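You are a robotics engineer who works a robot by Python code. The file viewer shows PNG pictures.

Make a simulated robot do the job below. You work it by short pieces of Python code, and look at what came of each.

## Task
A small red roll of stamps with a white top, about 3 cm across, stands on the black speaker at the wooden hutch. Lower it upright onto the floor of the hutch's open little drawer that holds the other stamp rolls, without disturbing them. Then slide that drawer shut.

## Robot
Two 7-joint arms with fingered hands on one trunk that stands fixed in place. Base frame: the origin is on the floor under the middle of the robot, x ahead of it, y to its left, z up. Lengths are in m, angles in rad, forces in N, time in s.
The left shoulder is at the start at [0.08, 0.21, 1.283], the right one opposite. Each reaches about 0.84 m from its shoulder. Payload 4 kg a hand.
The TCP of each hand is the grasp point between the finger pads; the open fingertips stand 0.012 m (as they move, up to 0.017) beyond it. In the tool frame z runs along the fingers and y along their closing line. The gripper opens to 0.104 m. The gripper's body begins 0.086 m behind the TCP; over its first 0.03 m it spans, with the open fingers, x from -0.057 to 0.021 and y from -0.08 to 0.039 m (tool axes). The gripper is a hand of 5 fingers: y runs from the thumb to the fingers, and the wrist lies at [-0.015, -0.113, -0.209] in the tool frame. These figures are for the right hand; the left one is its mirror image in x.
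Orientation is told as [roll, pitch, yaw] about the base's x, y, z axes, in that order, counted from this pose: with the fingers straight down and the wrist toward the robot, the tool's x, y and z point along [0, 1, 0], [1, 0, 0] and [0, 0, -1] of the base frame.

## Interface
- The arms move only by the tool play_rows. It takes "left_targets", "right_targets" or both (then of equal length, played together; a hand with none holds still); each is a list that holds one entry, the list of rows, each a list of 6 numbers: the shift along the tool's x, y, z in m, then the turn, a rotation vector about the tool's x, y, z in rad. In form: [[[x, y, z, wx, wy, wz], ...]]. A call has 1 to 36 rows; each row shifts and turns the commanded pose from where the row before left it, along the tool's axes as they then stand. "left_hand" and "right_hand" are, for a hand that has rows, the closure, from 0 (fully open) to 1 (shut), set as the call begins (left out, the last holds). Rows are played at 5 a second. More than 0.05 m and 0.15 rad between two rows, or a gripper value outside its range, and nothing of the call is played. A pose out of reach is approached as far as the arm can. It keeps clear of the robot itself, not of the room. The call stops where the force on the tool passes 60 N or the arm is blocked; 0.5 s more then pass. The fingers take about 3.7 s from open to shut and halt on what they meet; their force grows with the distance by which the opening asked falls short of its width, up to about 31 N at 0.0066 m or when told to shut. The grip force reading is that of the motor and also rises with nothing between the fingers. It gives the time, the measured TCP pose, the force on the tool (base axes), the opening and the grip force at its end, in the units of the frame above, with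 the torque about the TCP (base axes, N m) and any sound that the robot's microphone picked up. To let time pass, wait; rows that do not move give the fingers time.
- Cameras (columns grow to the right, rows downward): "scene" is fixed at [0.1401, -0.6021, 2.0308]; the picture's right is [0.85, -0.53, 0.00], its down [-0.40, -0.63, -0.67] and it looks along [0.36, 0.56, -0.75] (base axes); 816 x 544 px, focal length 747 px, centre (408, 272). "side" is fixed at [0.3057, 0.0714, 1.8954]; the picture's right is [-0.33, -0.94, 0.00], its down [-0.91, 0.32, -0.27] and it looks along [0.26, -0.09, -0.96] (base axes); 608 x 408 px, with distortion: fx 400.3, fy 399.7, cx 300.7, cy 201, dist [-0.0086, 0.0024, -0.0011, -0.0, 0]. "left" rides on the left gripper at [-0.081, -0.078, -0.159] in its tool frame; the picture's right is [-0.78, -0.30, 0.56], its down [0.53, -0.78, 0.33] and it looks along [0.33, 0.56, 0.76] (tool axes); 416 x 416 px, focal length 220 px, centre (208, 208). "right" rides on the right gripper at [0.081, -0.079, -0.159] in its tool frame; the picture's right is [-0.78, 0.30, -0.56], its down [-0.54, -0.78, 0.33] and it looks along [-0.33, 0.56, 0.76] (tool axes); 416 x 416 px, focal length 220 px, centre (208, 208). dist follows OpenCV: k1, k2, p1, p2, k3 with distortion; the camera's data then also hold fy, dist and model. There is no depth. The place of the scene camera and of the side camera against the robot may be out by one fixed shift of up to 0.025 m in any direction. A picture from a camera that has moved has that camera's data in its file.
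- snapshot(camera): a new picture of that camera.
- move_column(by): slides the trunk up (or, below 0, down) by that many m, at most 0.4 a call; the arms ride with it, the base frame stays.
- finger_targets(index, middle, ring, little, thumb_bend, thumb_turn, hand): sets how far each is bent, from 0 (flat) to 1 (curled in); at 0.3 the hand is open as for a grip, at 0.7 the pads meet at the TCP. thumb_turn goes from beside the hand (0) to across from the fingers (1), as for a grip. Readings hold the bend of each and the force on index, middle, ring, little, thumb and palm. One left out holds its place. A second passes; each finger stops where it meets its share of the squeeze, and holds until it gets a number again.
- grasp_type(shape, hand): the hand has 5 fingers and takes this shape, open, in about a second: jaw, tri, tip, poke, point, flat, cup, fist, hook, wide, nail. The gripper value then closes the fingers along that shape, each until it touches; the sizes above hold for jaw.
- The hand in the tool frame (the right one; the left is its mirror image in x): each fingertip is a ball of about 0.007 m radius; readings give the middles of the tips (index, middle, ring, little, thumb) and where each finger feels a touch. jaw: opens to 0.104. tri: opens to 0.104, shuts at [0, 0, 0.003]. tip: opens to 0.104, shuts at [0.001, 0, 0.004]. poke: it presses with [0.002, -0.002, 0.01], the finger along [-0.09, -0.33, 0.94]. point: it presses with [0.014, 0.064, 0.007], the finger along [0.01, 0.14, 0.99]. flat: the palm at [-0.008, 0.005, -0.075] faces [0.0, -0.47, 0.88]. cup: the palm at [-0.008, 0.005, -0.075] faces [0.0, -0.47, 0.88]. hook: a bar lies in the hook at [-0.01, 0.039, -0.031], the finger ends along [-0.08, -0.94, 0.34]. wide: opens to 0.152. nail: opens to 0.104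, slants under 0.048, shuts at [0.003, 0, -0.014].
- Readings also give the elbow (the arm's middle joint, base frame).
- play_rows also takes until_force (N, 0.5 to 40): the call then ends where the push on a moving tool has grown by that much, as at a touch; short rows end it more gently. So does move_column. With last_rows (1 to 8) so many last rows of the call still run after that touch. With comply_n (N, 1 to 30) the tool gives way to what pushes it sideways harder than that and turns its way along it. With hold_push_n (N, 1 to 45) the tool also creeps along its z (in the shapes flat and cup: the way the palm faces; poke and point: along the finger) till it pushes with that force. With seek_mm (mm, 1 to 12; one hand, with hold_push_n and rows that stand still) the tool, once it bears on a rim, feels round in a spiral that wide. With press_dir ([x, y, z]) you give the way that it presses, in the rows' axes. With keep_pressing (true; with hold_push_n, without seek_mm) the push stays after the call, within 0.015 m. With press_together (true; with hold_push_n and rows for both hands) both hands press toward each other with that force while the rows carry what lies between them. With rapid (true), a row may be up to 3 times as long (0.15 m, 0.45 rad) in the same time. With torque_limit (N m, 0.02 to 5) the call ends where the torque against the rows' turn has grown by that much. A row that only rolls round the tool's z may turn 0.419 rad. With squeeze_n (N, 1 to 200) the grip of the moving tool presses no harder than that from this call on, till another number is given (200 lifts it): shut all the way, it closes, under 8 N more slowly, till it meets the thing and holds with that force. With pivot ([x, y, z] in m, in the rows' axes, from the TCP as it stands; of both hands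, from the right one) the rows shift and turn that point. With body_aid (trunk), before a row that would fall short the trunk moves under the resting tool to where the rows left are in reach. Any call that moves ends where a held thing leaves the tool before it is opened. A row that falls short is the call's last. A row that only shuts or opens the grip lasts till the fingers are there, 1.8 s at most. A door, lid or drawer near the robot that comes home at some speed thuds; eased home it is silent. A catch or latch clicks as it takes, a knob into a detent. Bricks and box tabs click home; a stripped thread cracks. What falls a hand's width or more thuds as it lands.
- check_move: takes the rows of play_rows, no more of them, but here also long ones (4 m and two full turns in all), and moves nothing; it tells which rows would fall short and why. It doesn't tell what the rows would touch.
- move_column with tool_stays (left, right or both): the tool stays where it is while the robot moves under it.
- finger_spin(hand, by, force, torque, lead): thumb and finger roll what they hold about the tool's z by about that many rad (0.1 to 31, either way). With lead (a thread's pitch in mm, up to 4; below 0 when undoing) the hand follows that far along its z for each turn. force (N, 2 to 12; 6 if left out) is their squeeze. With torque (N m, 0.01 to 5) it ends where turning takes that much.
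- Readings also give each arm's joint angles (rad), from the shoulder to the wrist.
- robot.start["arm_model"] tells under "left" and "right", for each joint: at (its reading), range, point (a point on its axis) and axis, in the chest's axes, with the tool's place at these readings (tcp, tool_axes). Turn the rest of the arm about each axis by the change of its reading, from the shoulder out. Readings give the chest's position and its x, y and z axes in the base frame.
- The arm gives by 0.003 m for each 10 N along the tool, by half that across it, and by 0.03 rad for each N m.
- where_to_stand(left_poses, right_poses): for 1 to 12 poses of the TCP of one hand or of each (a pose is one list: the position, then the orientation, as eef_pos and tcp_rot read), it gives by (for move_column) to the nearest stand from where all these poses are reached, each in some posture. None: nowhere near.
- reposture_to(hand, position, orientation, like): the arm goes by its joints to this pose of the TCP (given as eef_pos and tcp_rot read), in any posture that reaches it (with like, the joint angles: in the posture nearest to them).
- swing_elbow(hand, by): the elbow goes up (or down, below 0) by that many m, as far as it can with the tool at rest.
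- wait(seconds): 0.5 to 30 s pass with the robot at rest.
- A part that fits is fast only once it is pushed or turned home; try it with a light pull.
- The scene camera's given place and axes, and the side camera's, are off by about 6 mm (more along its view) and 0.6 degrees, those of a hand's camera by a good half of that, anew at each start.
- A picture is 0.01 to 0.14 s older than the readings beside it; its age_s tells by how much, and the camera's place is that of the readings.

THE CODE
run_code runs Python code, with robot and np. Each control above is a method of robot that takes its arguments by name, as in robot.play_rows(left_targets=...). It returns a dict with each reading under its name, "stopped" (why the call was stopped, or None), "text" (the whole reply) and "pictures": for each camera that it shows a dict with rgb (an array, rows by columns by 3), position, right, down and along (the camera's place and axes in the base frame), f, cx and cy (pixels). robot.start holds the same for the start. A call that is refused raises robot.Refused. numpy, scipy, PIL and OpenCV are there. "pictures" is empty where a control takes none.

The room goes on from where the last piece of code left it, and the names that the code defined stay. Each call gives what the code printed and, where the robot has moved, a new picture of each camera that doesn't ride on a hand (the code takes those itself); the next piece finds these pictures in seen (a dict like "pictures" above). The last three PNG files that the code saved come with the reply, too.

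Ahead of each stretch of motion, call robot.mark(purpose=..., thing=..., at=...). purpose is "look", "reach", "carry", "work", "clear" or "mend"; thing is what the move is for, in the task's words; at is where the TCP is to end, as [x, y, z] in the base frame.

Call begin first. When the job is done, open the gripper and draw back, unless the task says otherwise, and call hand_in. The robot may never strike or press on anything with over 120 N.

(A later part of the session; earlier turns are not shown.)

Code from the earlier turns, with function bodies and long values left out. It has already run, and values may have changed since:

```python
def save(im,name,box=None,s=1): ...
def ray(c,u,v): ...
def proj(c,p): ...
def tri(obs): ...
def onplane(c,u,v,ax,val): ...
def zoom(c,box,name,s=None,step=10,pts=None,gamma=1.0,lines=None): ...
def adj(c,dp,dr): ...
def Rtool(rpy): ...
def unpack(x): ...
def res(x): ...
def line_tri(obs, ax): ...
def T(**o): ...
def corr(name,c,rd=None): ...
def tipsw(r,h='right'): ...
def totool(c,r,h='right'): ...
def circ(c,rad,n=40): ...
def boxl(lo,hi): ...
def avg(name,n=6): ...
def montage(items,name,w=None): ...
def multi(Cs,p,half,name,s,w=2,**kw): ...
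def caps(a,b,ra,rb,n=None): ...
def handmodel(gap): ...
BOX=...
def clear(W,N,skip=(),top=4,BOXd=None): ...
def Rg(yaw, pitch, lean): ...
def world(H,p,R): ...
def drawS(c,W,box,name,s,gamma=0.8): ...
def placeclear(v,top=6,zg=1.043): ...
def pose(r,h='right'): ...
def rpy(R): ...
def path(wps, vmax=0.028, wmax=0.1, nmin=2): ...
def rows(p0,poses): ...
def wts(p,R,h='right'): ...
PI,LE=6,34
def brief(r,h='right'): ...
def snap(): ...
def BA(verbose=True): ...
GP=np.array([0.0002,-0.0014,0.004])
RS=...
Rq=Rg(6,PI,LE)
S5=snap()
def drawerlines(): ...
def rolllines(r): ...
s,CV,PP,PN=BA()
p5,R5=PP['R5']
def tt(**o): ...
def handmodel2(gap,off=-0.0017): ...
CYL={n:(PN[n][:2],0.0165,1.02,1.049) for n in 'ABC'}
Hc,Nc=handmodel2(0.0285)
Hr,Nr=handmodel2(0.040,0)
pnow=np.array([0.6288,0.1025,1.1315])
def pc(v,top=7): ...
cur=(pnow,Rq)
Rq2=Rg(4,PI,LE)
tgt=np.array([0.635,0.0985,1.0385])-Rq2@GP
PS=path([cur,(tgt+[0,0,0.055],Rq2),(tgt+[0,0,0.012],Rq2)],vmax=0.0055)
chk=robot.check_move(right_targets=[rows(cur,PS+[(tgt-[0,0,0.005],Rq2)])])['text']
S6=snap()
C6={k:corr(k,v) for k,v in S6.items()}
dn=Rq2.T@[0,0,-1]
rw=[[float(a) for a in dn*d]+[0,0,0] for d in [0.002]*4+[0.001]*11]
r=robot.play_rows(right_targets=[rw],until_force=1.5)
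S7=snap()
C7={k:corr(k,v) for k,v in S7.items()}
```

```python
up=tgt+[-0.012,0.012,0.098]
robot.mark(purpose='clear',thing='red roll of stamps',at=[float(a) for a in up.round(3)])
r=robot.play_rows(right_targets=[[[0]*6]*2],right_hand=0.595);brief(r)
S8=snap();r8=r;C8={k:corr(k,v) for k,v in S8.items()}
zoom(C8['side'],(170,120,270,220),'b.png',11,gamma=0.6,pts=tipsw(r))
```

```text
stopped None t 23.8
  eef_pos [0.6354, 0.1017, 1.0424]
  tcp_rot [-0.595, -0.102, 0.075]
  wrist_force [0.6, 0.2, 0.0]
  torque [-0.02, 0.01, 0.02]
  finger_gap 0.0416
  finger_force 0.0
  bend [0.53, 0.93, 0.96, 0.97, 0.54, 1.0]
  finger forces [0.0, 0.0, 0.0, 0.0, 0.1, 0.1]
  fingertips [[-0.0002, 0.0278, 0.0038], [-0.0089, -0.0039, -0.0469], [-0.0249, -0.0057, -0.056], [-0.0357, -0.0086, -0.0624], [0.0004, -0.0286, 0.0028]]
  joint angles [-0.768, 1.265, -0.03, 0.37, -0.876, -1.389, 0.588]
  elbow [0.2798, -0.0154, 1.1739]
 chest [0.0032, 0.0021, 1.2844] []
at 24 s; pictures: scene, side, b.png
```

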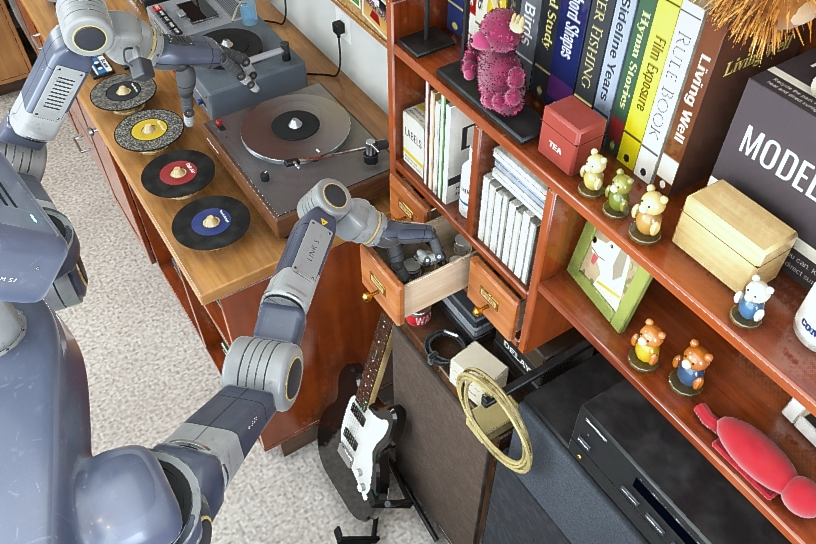

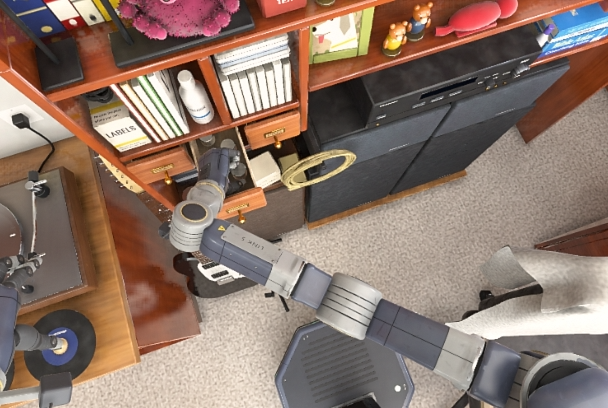

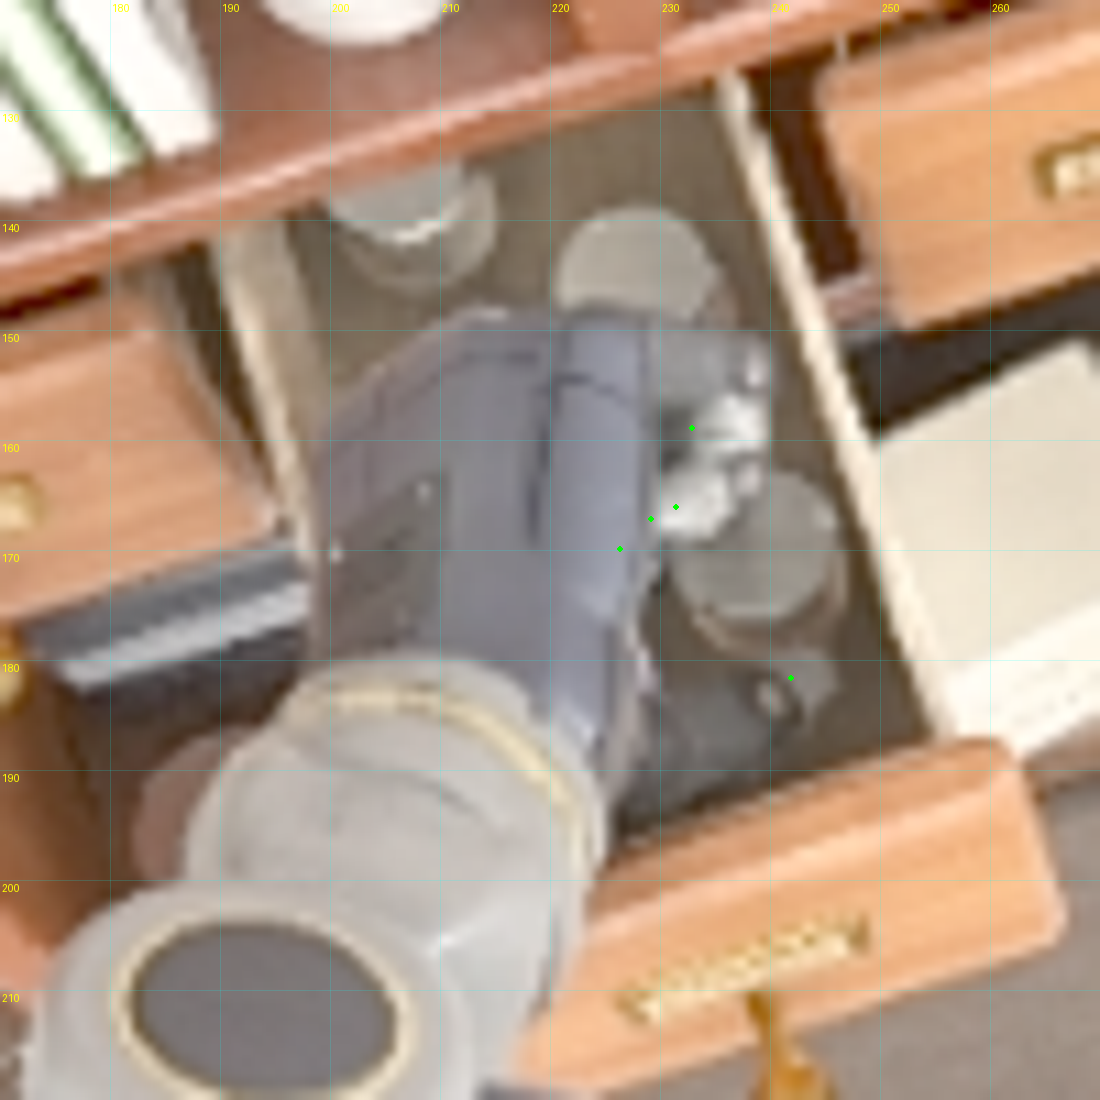

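```python
cur=(np.array([0.6356,0.101,1.042]),Rq2)
CYL['red']=(np.array([0.6345,0.098]),0.0162,1.02,1.048)
H42,N42=handmodel(0.0416)
up=cur[0]+[-0.016,0.004,0.098]
PS=path([cur,(cur[0]+[0,0.001,0.03],Rq2),(cur[0]+[-0.004,0.003,0.07],Rq2),(up,Rg(7,9,LE))],vmax=0.016)
for p,R in PS: print(p.round(4),clear(world(H42,p,R),N42,top=3))
r=robot.play_rows(right_targets=[rows(cur,PS)]);brief(r);cur=PS[-1];print(cur[0])
S9=snap();r9=r;C9={k:corr(k,v) for k,v in S9.items()}
Ls=[circ(PN[n],0.0162) for n in 'ABC']+[circ([0.6345,0.098,1.048],0.0162),circ([0.6345,0.098,1.020],0.0162)]
zoom(C9['scene'],(355,195,475,330),'a.png',9,gamma=0.7,lines=Ls)
zoom(C9['side'],(170,120,270,220),'b.png',11,gamma=0.6,lines=Ls)
zoom(C9['right'],(0,100,260,360),'c.png',4,step=0,gamma=0.8,lines=Ls)
```

```text
[0.6356 0.1011 1.0463] [(0.0027, 'red', 'thtip'), (0.0042, 'dR', 'lit'), (0.0072, 'dL', 'idx')]
[0.6356 0.1015 1.0575] [(0.0029, 'red', 'thtip'), (0.0107, 'C', 'idxtip'), (0.0119, 'dR', 'lit')]
[0.6356 0.102  1.0714] [(0.0115, 'red', 'thtip'), (0.0144, 'dR', 'thtip'), (0.0193, 'C', 'idxtip')]
[0.6351 0.1026 1.0854] [(0.0151, 'dR', 'thtip'), (0.0182, 'cubTop', 'idx'), (0.0218, 'dfront', 'th')]
[0.6335 0.1034 1.0994] [(0.0158, 'dR', 'thtip'), (0.0198, 'cubTop', 'idx'), (0.0244, 'dfront', 'th')]
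[0.6314 0.104  1.113 ] [(0.0182, 'dR', 'thtip'), (0.0218, 'cubTop', 'idx'), (0.0261, 'dfront', 'th')]
[0.6271 0.1045 1.126 ] [(0.0249, 'dR', 'thtip'), (0.0265, 'cubTop', 'idx'), (0.028, 'dfront', 'thtip')]
[0.6218 0.1049 1.1362] [(0.0281, 'dfront', 'thtip'), (0.0316, 'dR', 'thtip'), (0.0323, 'cubTop', 'idx')]
[0.6196 0.105  1.14  ] [(0.0287, 'dfront', 'thtip'), (0.0344, 'dR', 'thtip'), (0.0347, 'cubTop', 'idx')]
stopped None t 26.1
  eef_pos [0.6199, 0.1041, 1.1412]
  tcp_rot [-0.597, -0.158, 0.126]
  wrist_force [0.6, -0.1, -0.8]
  torque [0.0, 0.0, 0.0]
  finger_gap 0.0416
  finger_force 0.1
  bend [0.53, 0.93, 0.95, 0.96, 0.54, 1.0]
  finger forces [0.0, 0.0, 0.0, 0.0, 0.0, 0.1]
  fingertips [[-0.0002, 0.0278, 0.0038], [-0.0089, -0.0039, -0.0469], [-0.0251, -0.0065, -0.0564], [-0.0359, -0.0085, -0.0621], [0.0004, -0.0286, 0.0028]]
  joint angles [-0.787, 1.274, -0.051, 0.668, -0.862, -1.539, 0.367]
  elbow [0.279, -0.0127, 1.1754]
 chest [0.0031, 0.0022, 1.2844] []
[0.6196 0.105  1.14  ]
at 26 s; pictures: scene, side, a.png, b.png, c.png
```

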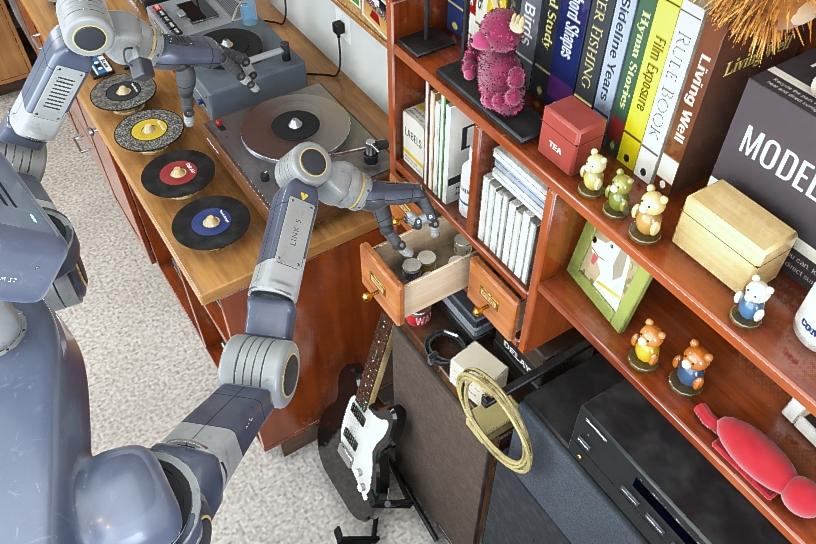

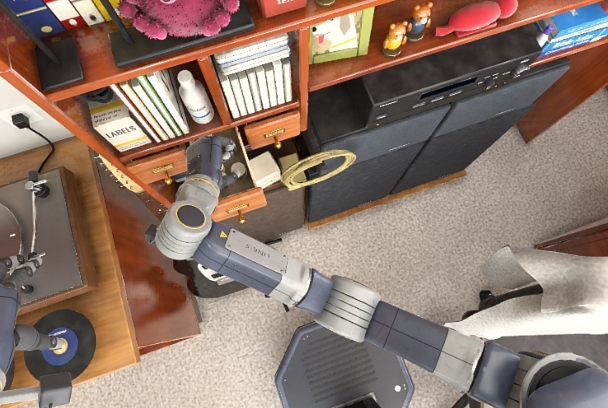

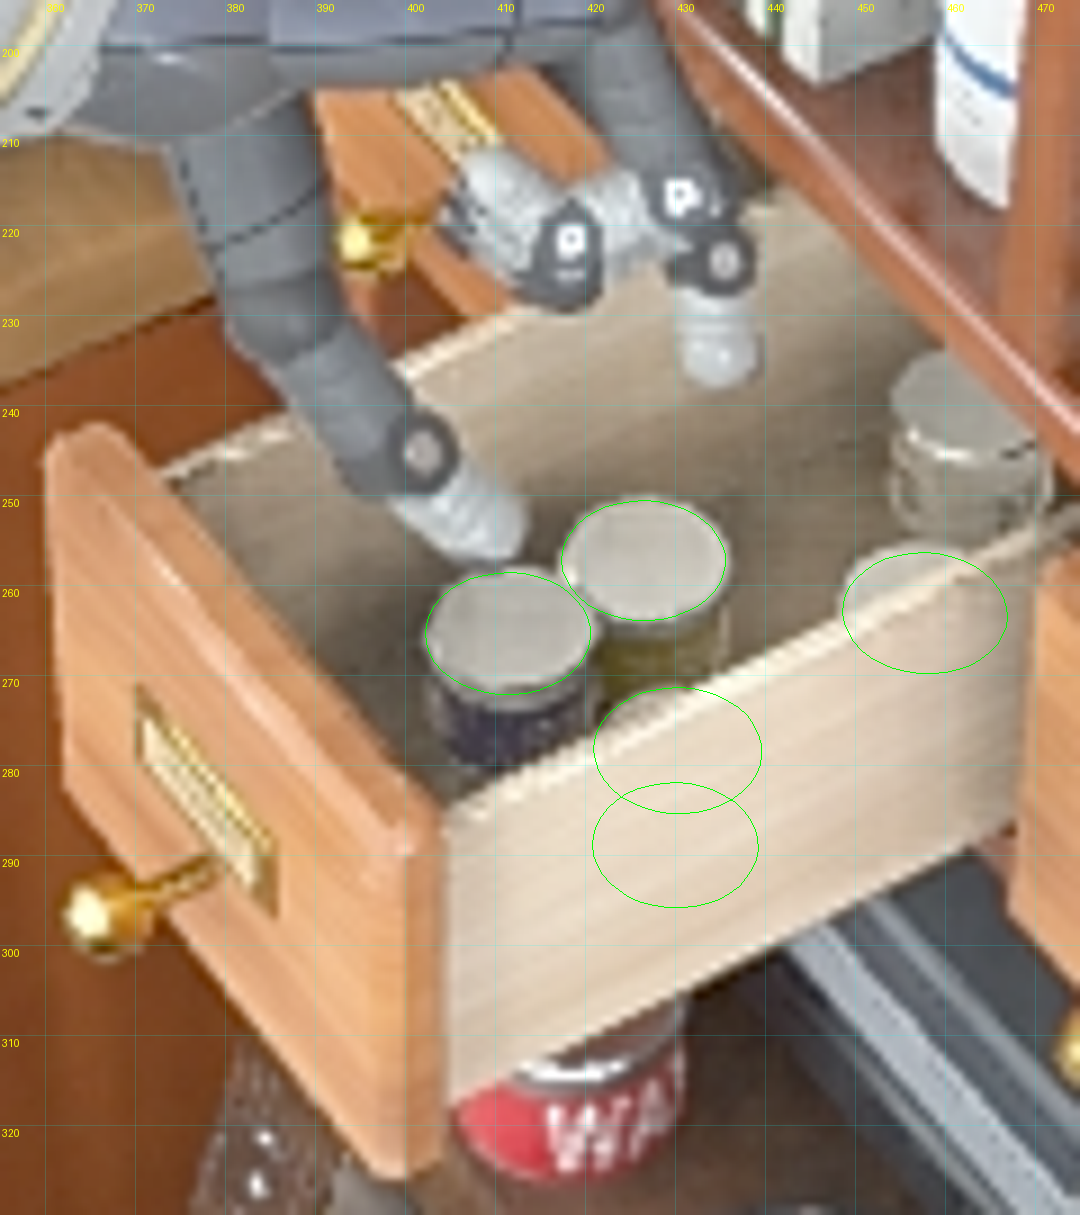

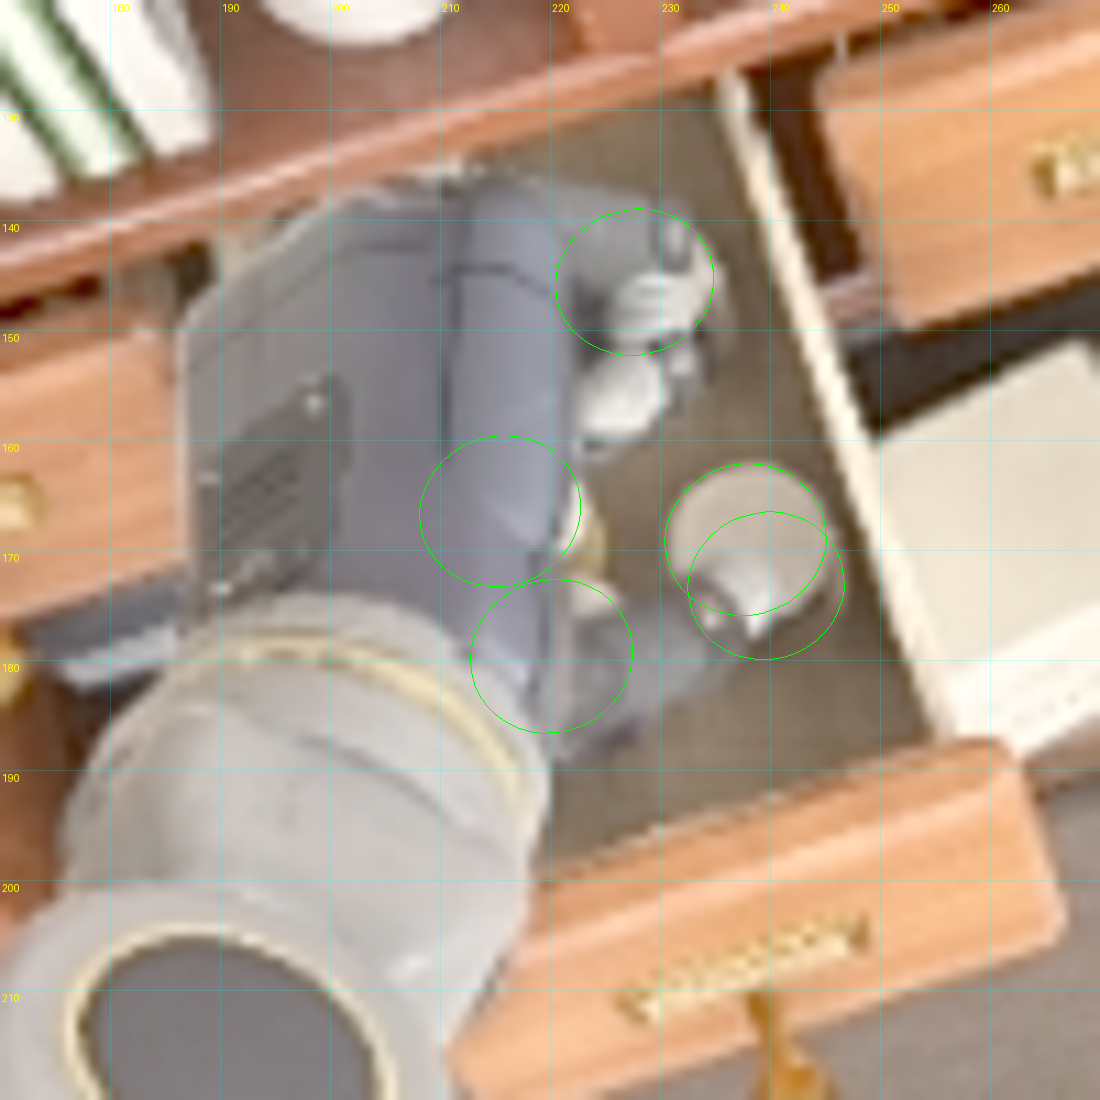

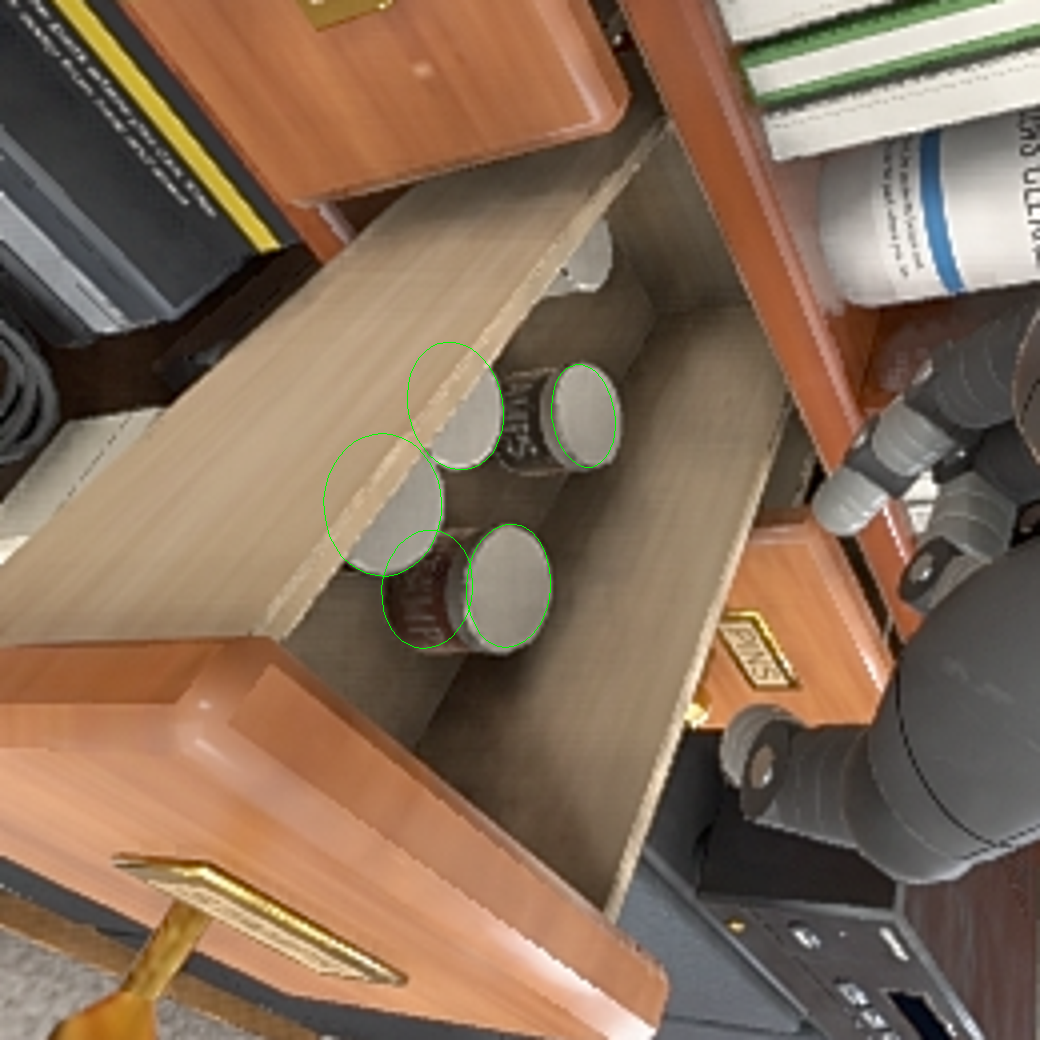

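```python
Rk=Rg(30,40,32);H0,N0=handmodel(0.002)
W=world(H0,np.zeros(3),Rk)
print(sorted({(round(float(max(W[N0==n,0]+W[N0==n,3])),4),str(n)) for n in N0},reverse=True), Rk.round(2))
k0=np.array([0.518,0.122,1.087])
PS=path([cur,(np.array([0.555,0.114,1.146]),Rg(18,24,33)),(np.array([0.516,0.121,1.122]),Rg(27,36,32)),(k0,Rk)],vmax=0.02,wmax=0.09)
for i,(p,R) in enumerate(PS):
    H,N=handmodel(max(0.002,0.0416-0.003*i));print(p.round(3),clear(world(H,p,R),N,top=2))
print(robot.check_move(right_targets=[rows(cur,PS+[(k0+[d,0,0],Rk) for d in (0.04,0.08,0.12,0.17)])])['text'])
print(clear(world(H0,k0+[0.152,0,0],Rk),N0,top=5,skip=('dfront','dR','dL','dfloor','knob','A','B','C','red','jar')))
```

```text
[(0.0159, 'idxtip'), (0.0101, 'idx'), (0.0087, 'mid'), (0.006, 'ring'), (0.0057, 'thtip'), (-0.0003, 'lit'), (-0.0123, 'th'), (-0.0268, 'palm'), (-0.038, 'heel'), (-0.101, 'flange'), (-0.1656, 'cam'), (-0.1691, 'wrist')] [[-0.13  0.66  0.74]
 [ 0.9   0.38 -0.19]
 [-0.41  0.64 -0.65]]
[0.616 0.106 1.141] [(0.0262, 'dfront', 'thtip'), (0.035, 'dR', 'thtip')]
[0.604 0.107 1.143] [(0.0219, 'dfront', 'thtip'), (0.0365, 'dR', 'thtip')]
[0.589 0.109 1.145] [(0.019, 'dfront', 'thtip'), (0.038, 'dR', 'thtip')]
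[0.574 0.111 1.146] [(0.0189, 'dfront', 'thtip'), (0.0396, 'dR', 'thtip')]
[0.56  0.113 1.146] [(0.0185, 'dfront', 'thtip'), (0.0435, 'dR', 'thtip')]
[0.546 0.115 1.145] [(0.0204, 'dfront', 'thtip'), (0.049, 'dR', 'thtip')]
[0.531 0.118 1.139] [(0.0245, 'dfront', 'thtip'), (0.055, 'dR', 'thtip')]
[0.519 0.12  1.13 ] [(0.0232, 'dfront', 'idxtip'), (0.0515, 'knob', 'thtip')]
[0.516 0.121 1.12 ] [(0.0161, 'dfront', 'idxtip'), (0.0414, 'knob', 'thtip')]
[0.516 0.122 1.105] [(0.0087, 'dfront', 'idxtip'), (0.0271, 'knob', 'thtip')]
[0.517 0.122 1.092] [(0.0085, 'dfront', 'idxtip'), (0.0148, 'knob', 'thtip')]
[0.518 0.122 1.087] [(0.0089, 'dfront', 'idxtip'), (0.0108, 'knob', 'thtip')]
every row is in reach
right fingertips at the last pose, as now bent (base frame): [[0.709, 0.132, 1.103], [0.651, 0.122, 1.119], [0.644, 0.108, 1.129], [0.64, 0.098, 1.136], [0.67, 0.111, 1.067]]
[(0.0113, 'cubTop', 'mid'), (0.0372, 'cubL', 'idx'), (0.0408, 'cubR', 'lit'), (0.1015, 'knobP', 'lit'), (0.1086, 'knobL', 'idx')]
at 26 s; pictures: scene, side
```

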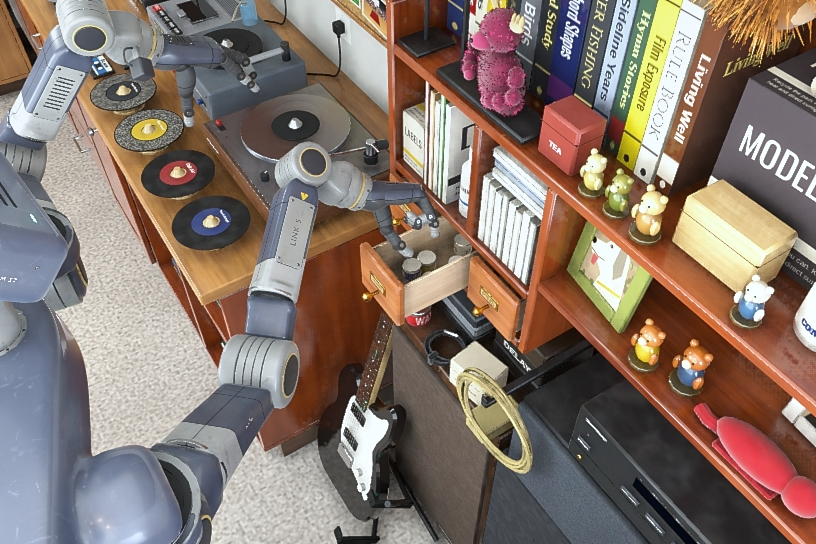

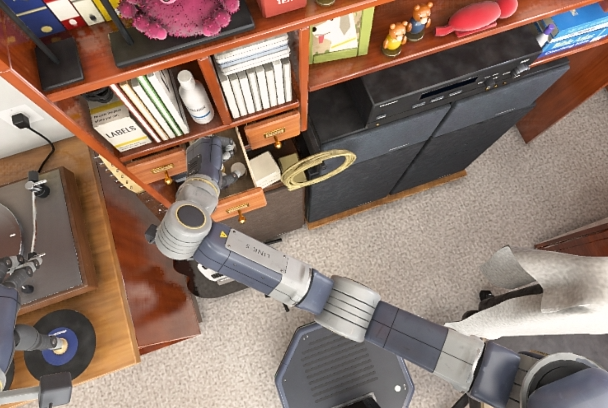

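```python
Rk=Rg(24,50,30);W=world(H0,np.zeros(3),Rk)
print(sorted({(round(float(max(W[N0==n,0]+W[N0==n,3])),4),str(n)) for n in N0},reverse=True)[:6])
k0=np.array([0.516,0.122,1.087])
PS=path([cur,(np.array([0.555,0.114,1.149]),Rg(15,27,33)),(np.array([0.513,0.121,1.124]),Rg(22,44,31)),(k0,Rk)],vmax=0.02,wmax=0.09)
cl=[]
for i,(p,R) in enumerate(PS):
    H,N=handmodel(max(0.002,0.0416-0.003*i));cl+=clear(world(H,p,R),N,top=1)
print(len(PS),sorted(cl)[:3]);assert min(cl)[0]>0.007
chk=robot.check_move(right_targets=[rows(cur,PS+[(k0+[d,0,0],Rk) for d in (0.04,0.08,0.12,0.17)])])['text'];assert chk.startswith('every row'),chk
robot.mark(purpose='reach',thing='open little drawer',at=[float(a) for a in k0])
r=robot.play_rows(right_targets=[rows(cur,PS)],right_hand=1.0,squeeze_n=10);brief(r);cur=PS[-1]
S10=snap();r10=r;C10={k:corr(k,v) for k,v in S10.items()}
zoom(C10['scene'],(300,195,490,360),'a.png',6,gamma=0.8,pts=tipsw(r))
zoom(C10['side'],(170,120,290,250),'b.png',9,gamma=0.7,lines=Ls,pts=tipsw(r))
zoom(C10['right'],(0,0,416,416),'c.png',2,step=0,gamma=0.8)
print(tipsw(r).round(4))
```

```text
[(0.0157, 'idxtip'), (0.0087, 'idx'), (0.0068, 'thtip'), (0.0031, 'mid'), (-0.0017, 'ring'), (-0.0098, 'lit')]
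13 [(0.0109, 'knob', 'thtip'), (0.0121, 'dfront', 'idxtip'), (0.0129, 'dfront', 'idxtip')]
stopped None t 29.2
  eef_pos [0.5136, 0.1229, 1.0866]
  tcp_rot [-0.53, -0.875, 0.428]
  wrist_force [0.0, 0.3, 0.1]
  torque [0.0, 0.02, -0.02]
  finger_gap 0.0002
  finger_force 2.9
  bend [0.69, 0.96, 0.98, 0.99, 0.7, 1.0]
  finger forces [0.1, 0.1, 0.0, 0.0, 0.0, 0.1]
  fingertips [[0.0019, 0.003, 0.0039], [-0.0091, -0.0045, -0.0512], [-0.0253, -0.0067, -0.06], [-0.0359, -0.0072, -0.066], [-0.0008, -0.0084, 0.0031]]
  joint angles [-0.766, 0.442, -0.36, 1.491, -1.283, -1.154, 0.887]
  elbow [0.1642, -0.1388, 1.0044]
 chest [0.0025, 0.0021, 1.2834] []
[[0.5185 0.1248 1.0861]
 [0.4694 0.1226 1.1144]
 [0.4611 0.1083 1.1228]
 [0.456  0.0992 1.1292]
 [0.5112 0.1193 1.0787]]
at 29 s; pictures: scene, side, a.png, b.png, c.png
```

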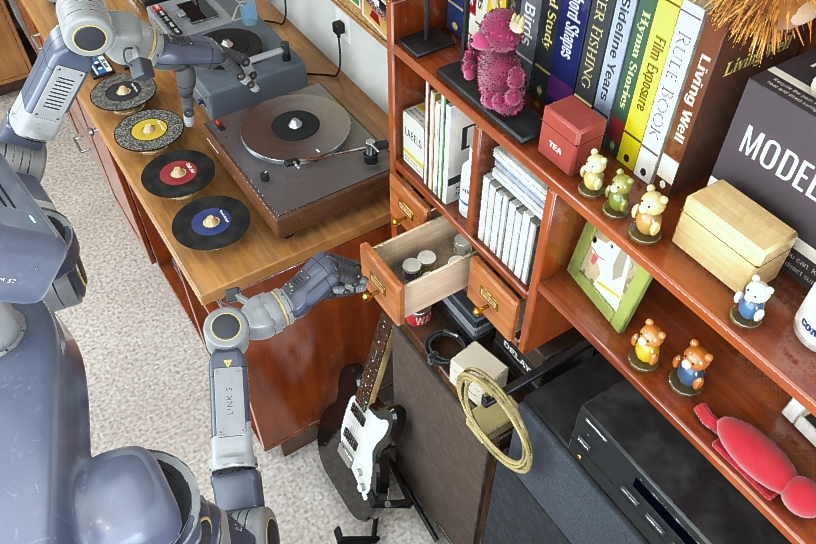

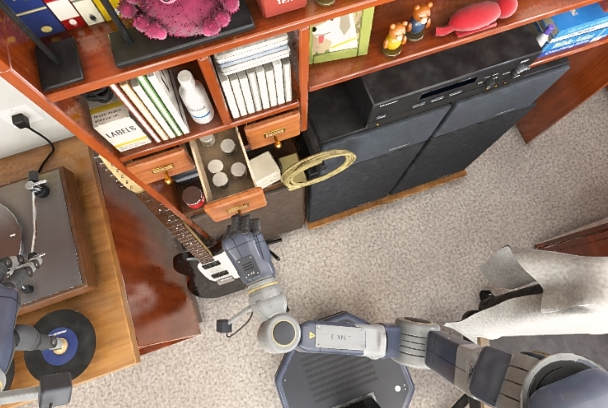

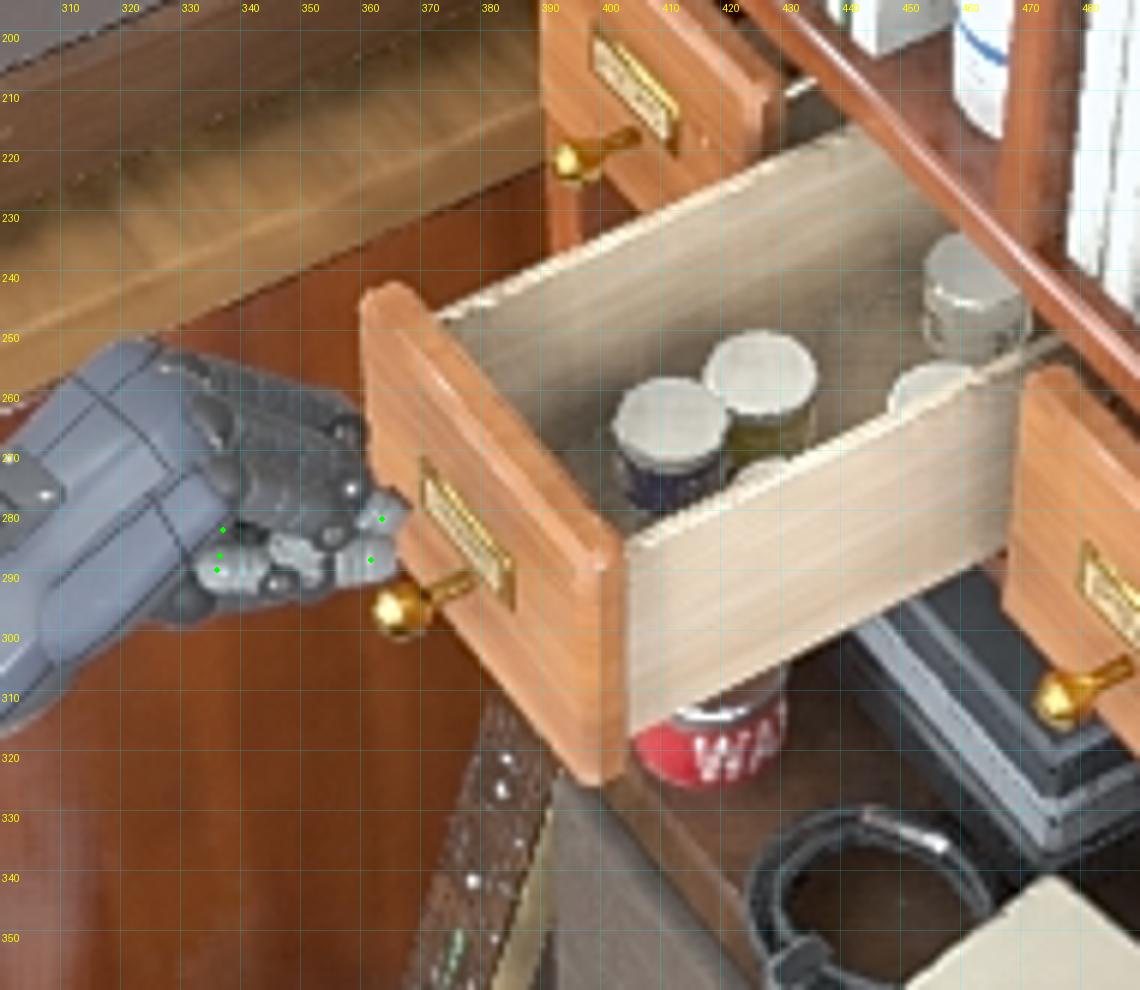

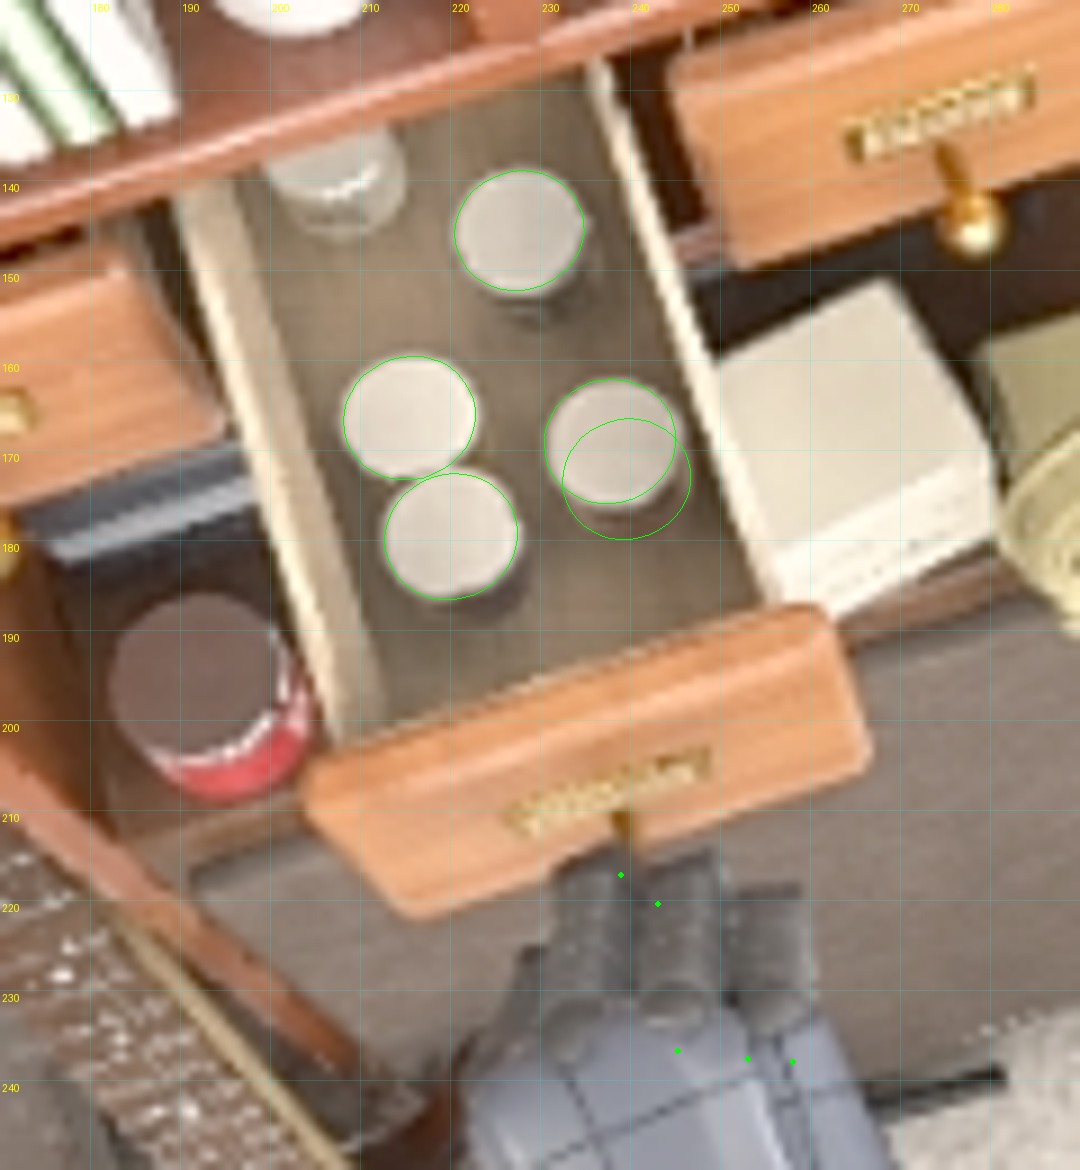

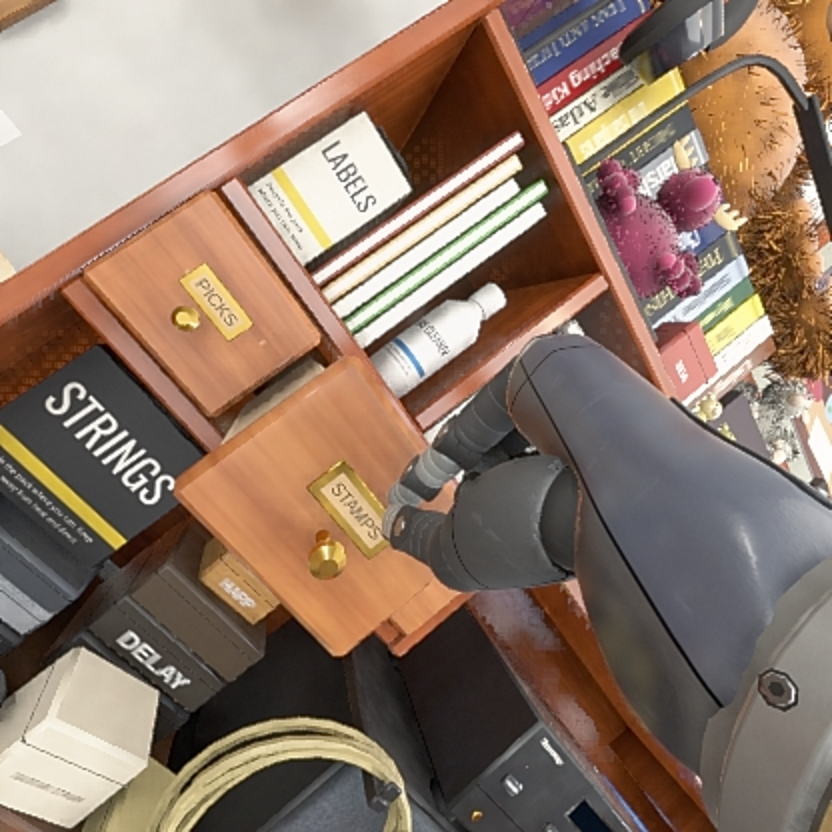

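```python
fw=Rk.T@[1,0,0]
robot.mark(purpose='work',thing='open little drawer',at=[0.672,0.122,1.087])
steps=[0.004,0.005,0.004,0.003,0.003,0.003,0.004]+[0.005]*23+[0.003]
print(sum(steps))
r=robot.play_rows(right_targets=[[[float(a) for a in fw*d]+[0,0,0] for d in steps]],until_force=15);brief(r)
S11=snap();r11=r;C11={k:corr(k,v) for k,v in S11.items()}
zoom(C11['scene'],(360,180,540,350),'a.png',6,gamma=0.8,pts=tipsw(r))
zoom(C11['side'],(120,90,320,220),'b.png',6,gamma=0.8,pts=tipsw(r))
zoom(C11['right'],(0,0,416,416),'c.png',3,step=0,gamma=0.8,pts=[[0.66,0.1233,1.046],PN['knobL']])
print(tipsw(r).round(4))
```

```text
0.14400000000000002
stopped None t 35.9
  eef_pos [0.6562, 0.1231, 1.087]
  tcp_rot [-0.531, -0.873, 0.428]
  wrist_force [-2.1, -0.4, -0.7]
  torque [-0.01, 0.02, 0.04]
  finger_gap 0.0002
  finger_force 3.3
  bend [0.71, 0.97, 0.98, 0.99, 0.66, 1.0]
  finger forces [0.0, 0.0, 0.0, 0.1, 0.0, 0.1]
  fingertips [[0.0041, -0.0001, 0.0034], [-0.0087, -0.0037, -0.0527], [-0.0247, -0.0064, -0.0596], [-0.0363, -0.0071, -0.0667], [-0.0002, -0.011, 0.0016]]
  joint angles [-0.609, 0.724, -0.297, 1.066, -1.234, -0.873, 1.005]
  elbow [0.2357, -0.1071, 1.0477]
 chest [0.0026, 0.0022, 1.2834] []
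[[0.6589 0.1263 1.0837]
 [0.6113 0.1237 1.1162]
 [0.6042 0.1092 1.1232]
 [0.5981 0.0993 1.1303]
 [0.6511 0.1197 1.0777]]
at 36 s; pictures: scene, side, a.png, b.png, c.png
```

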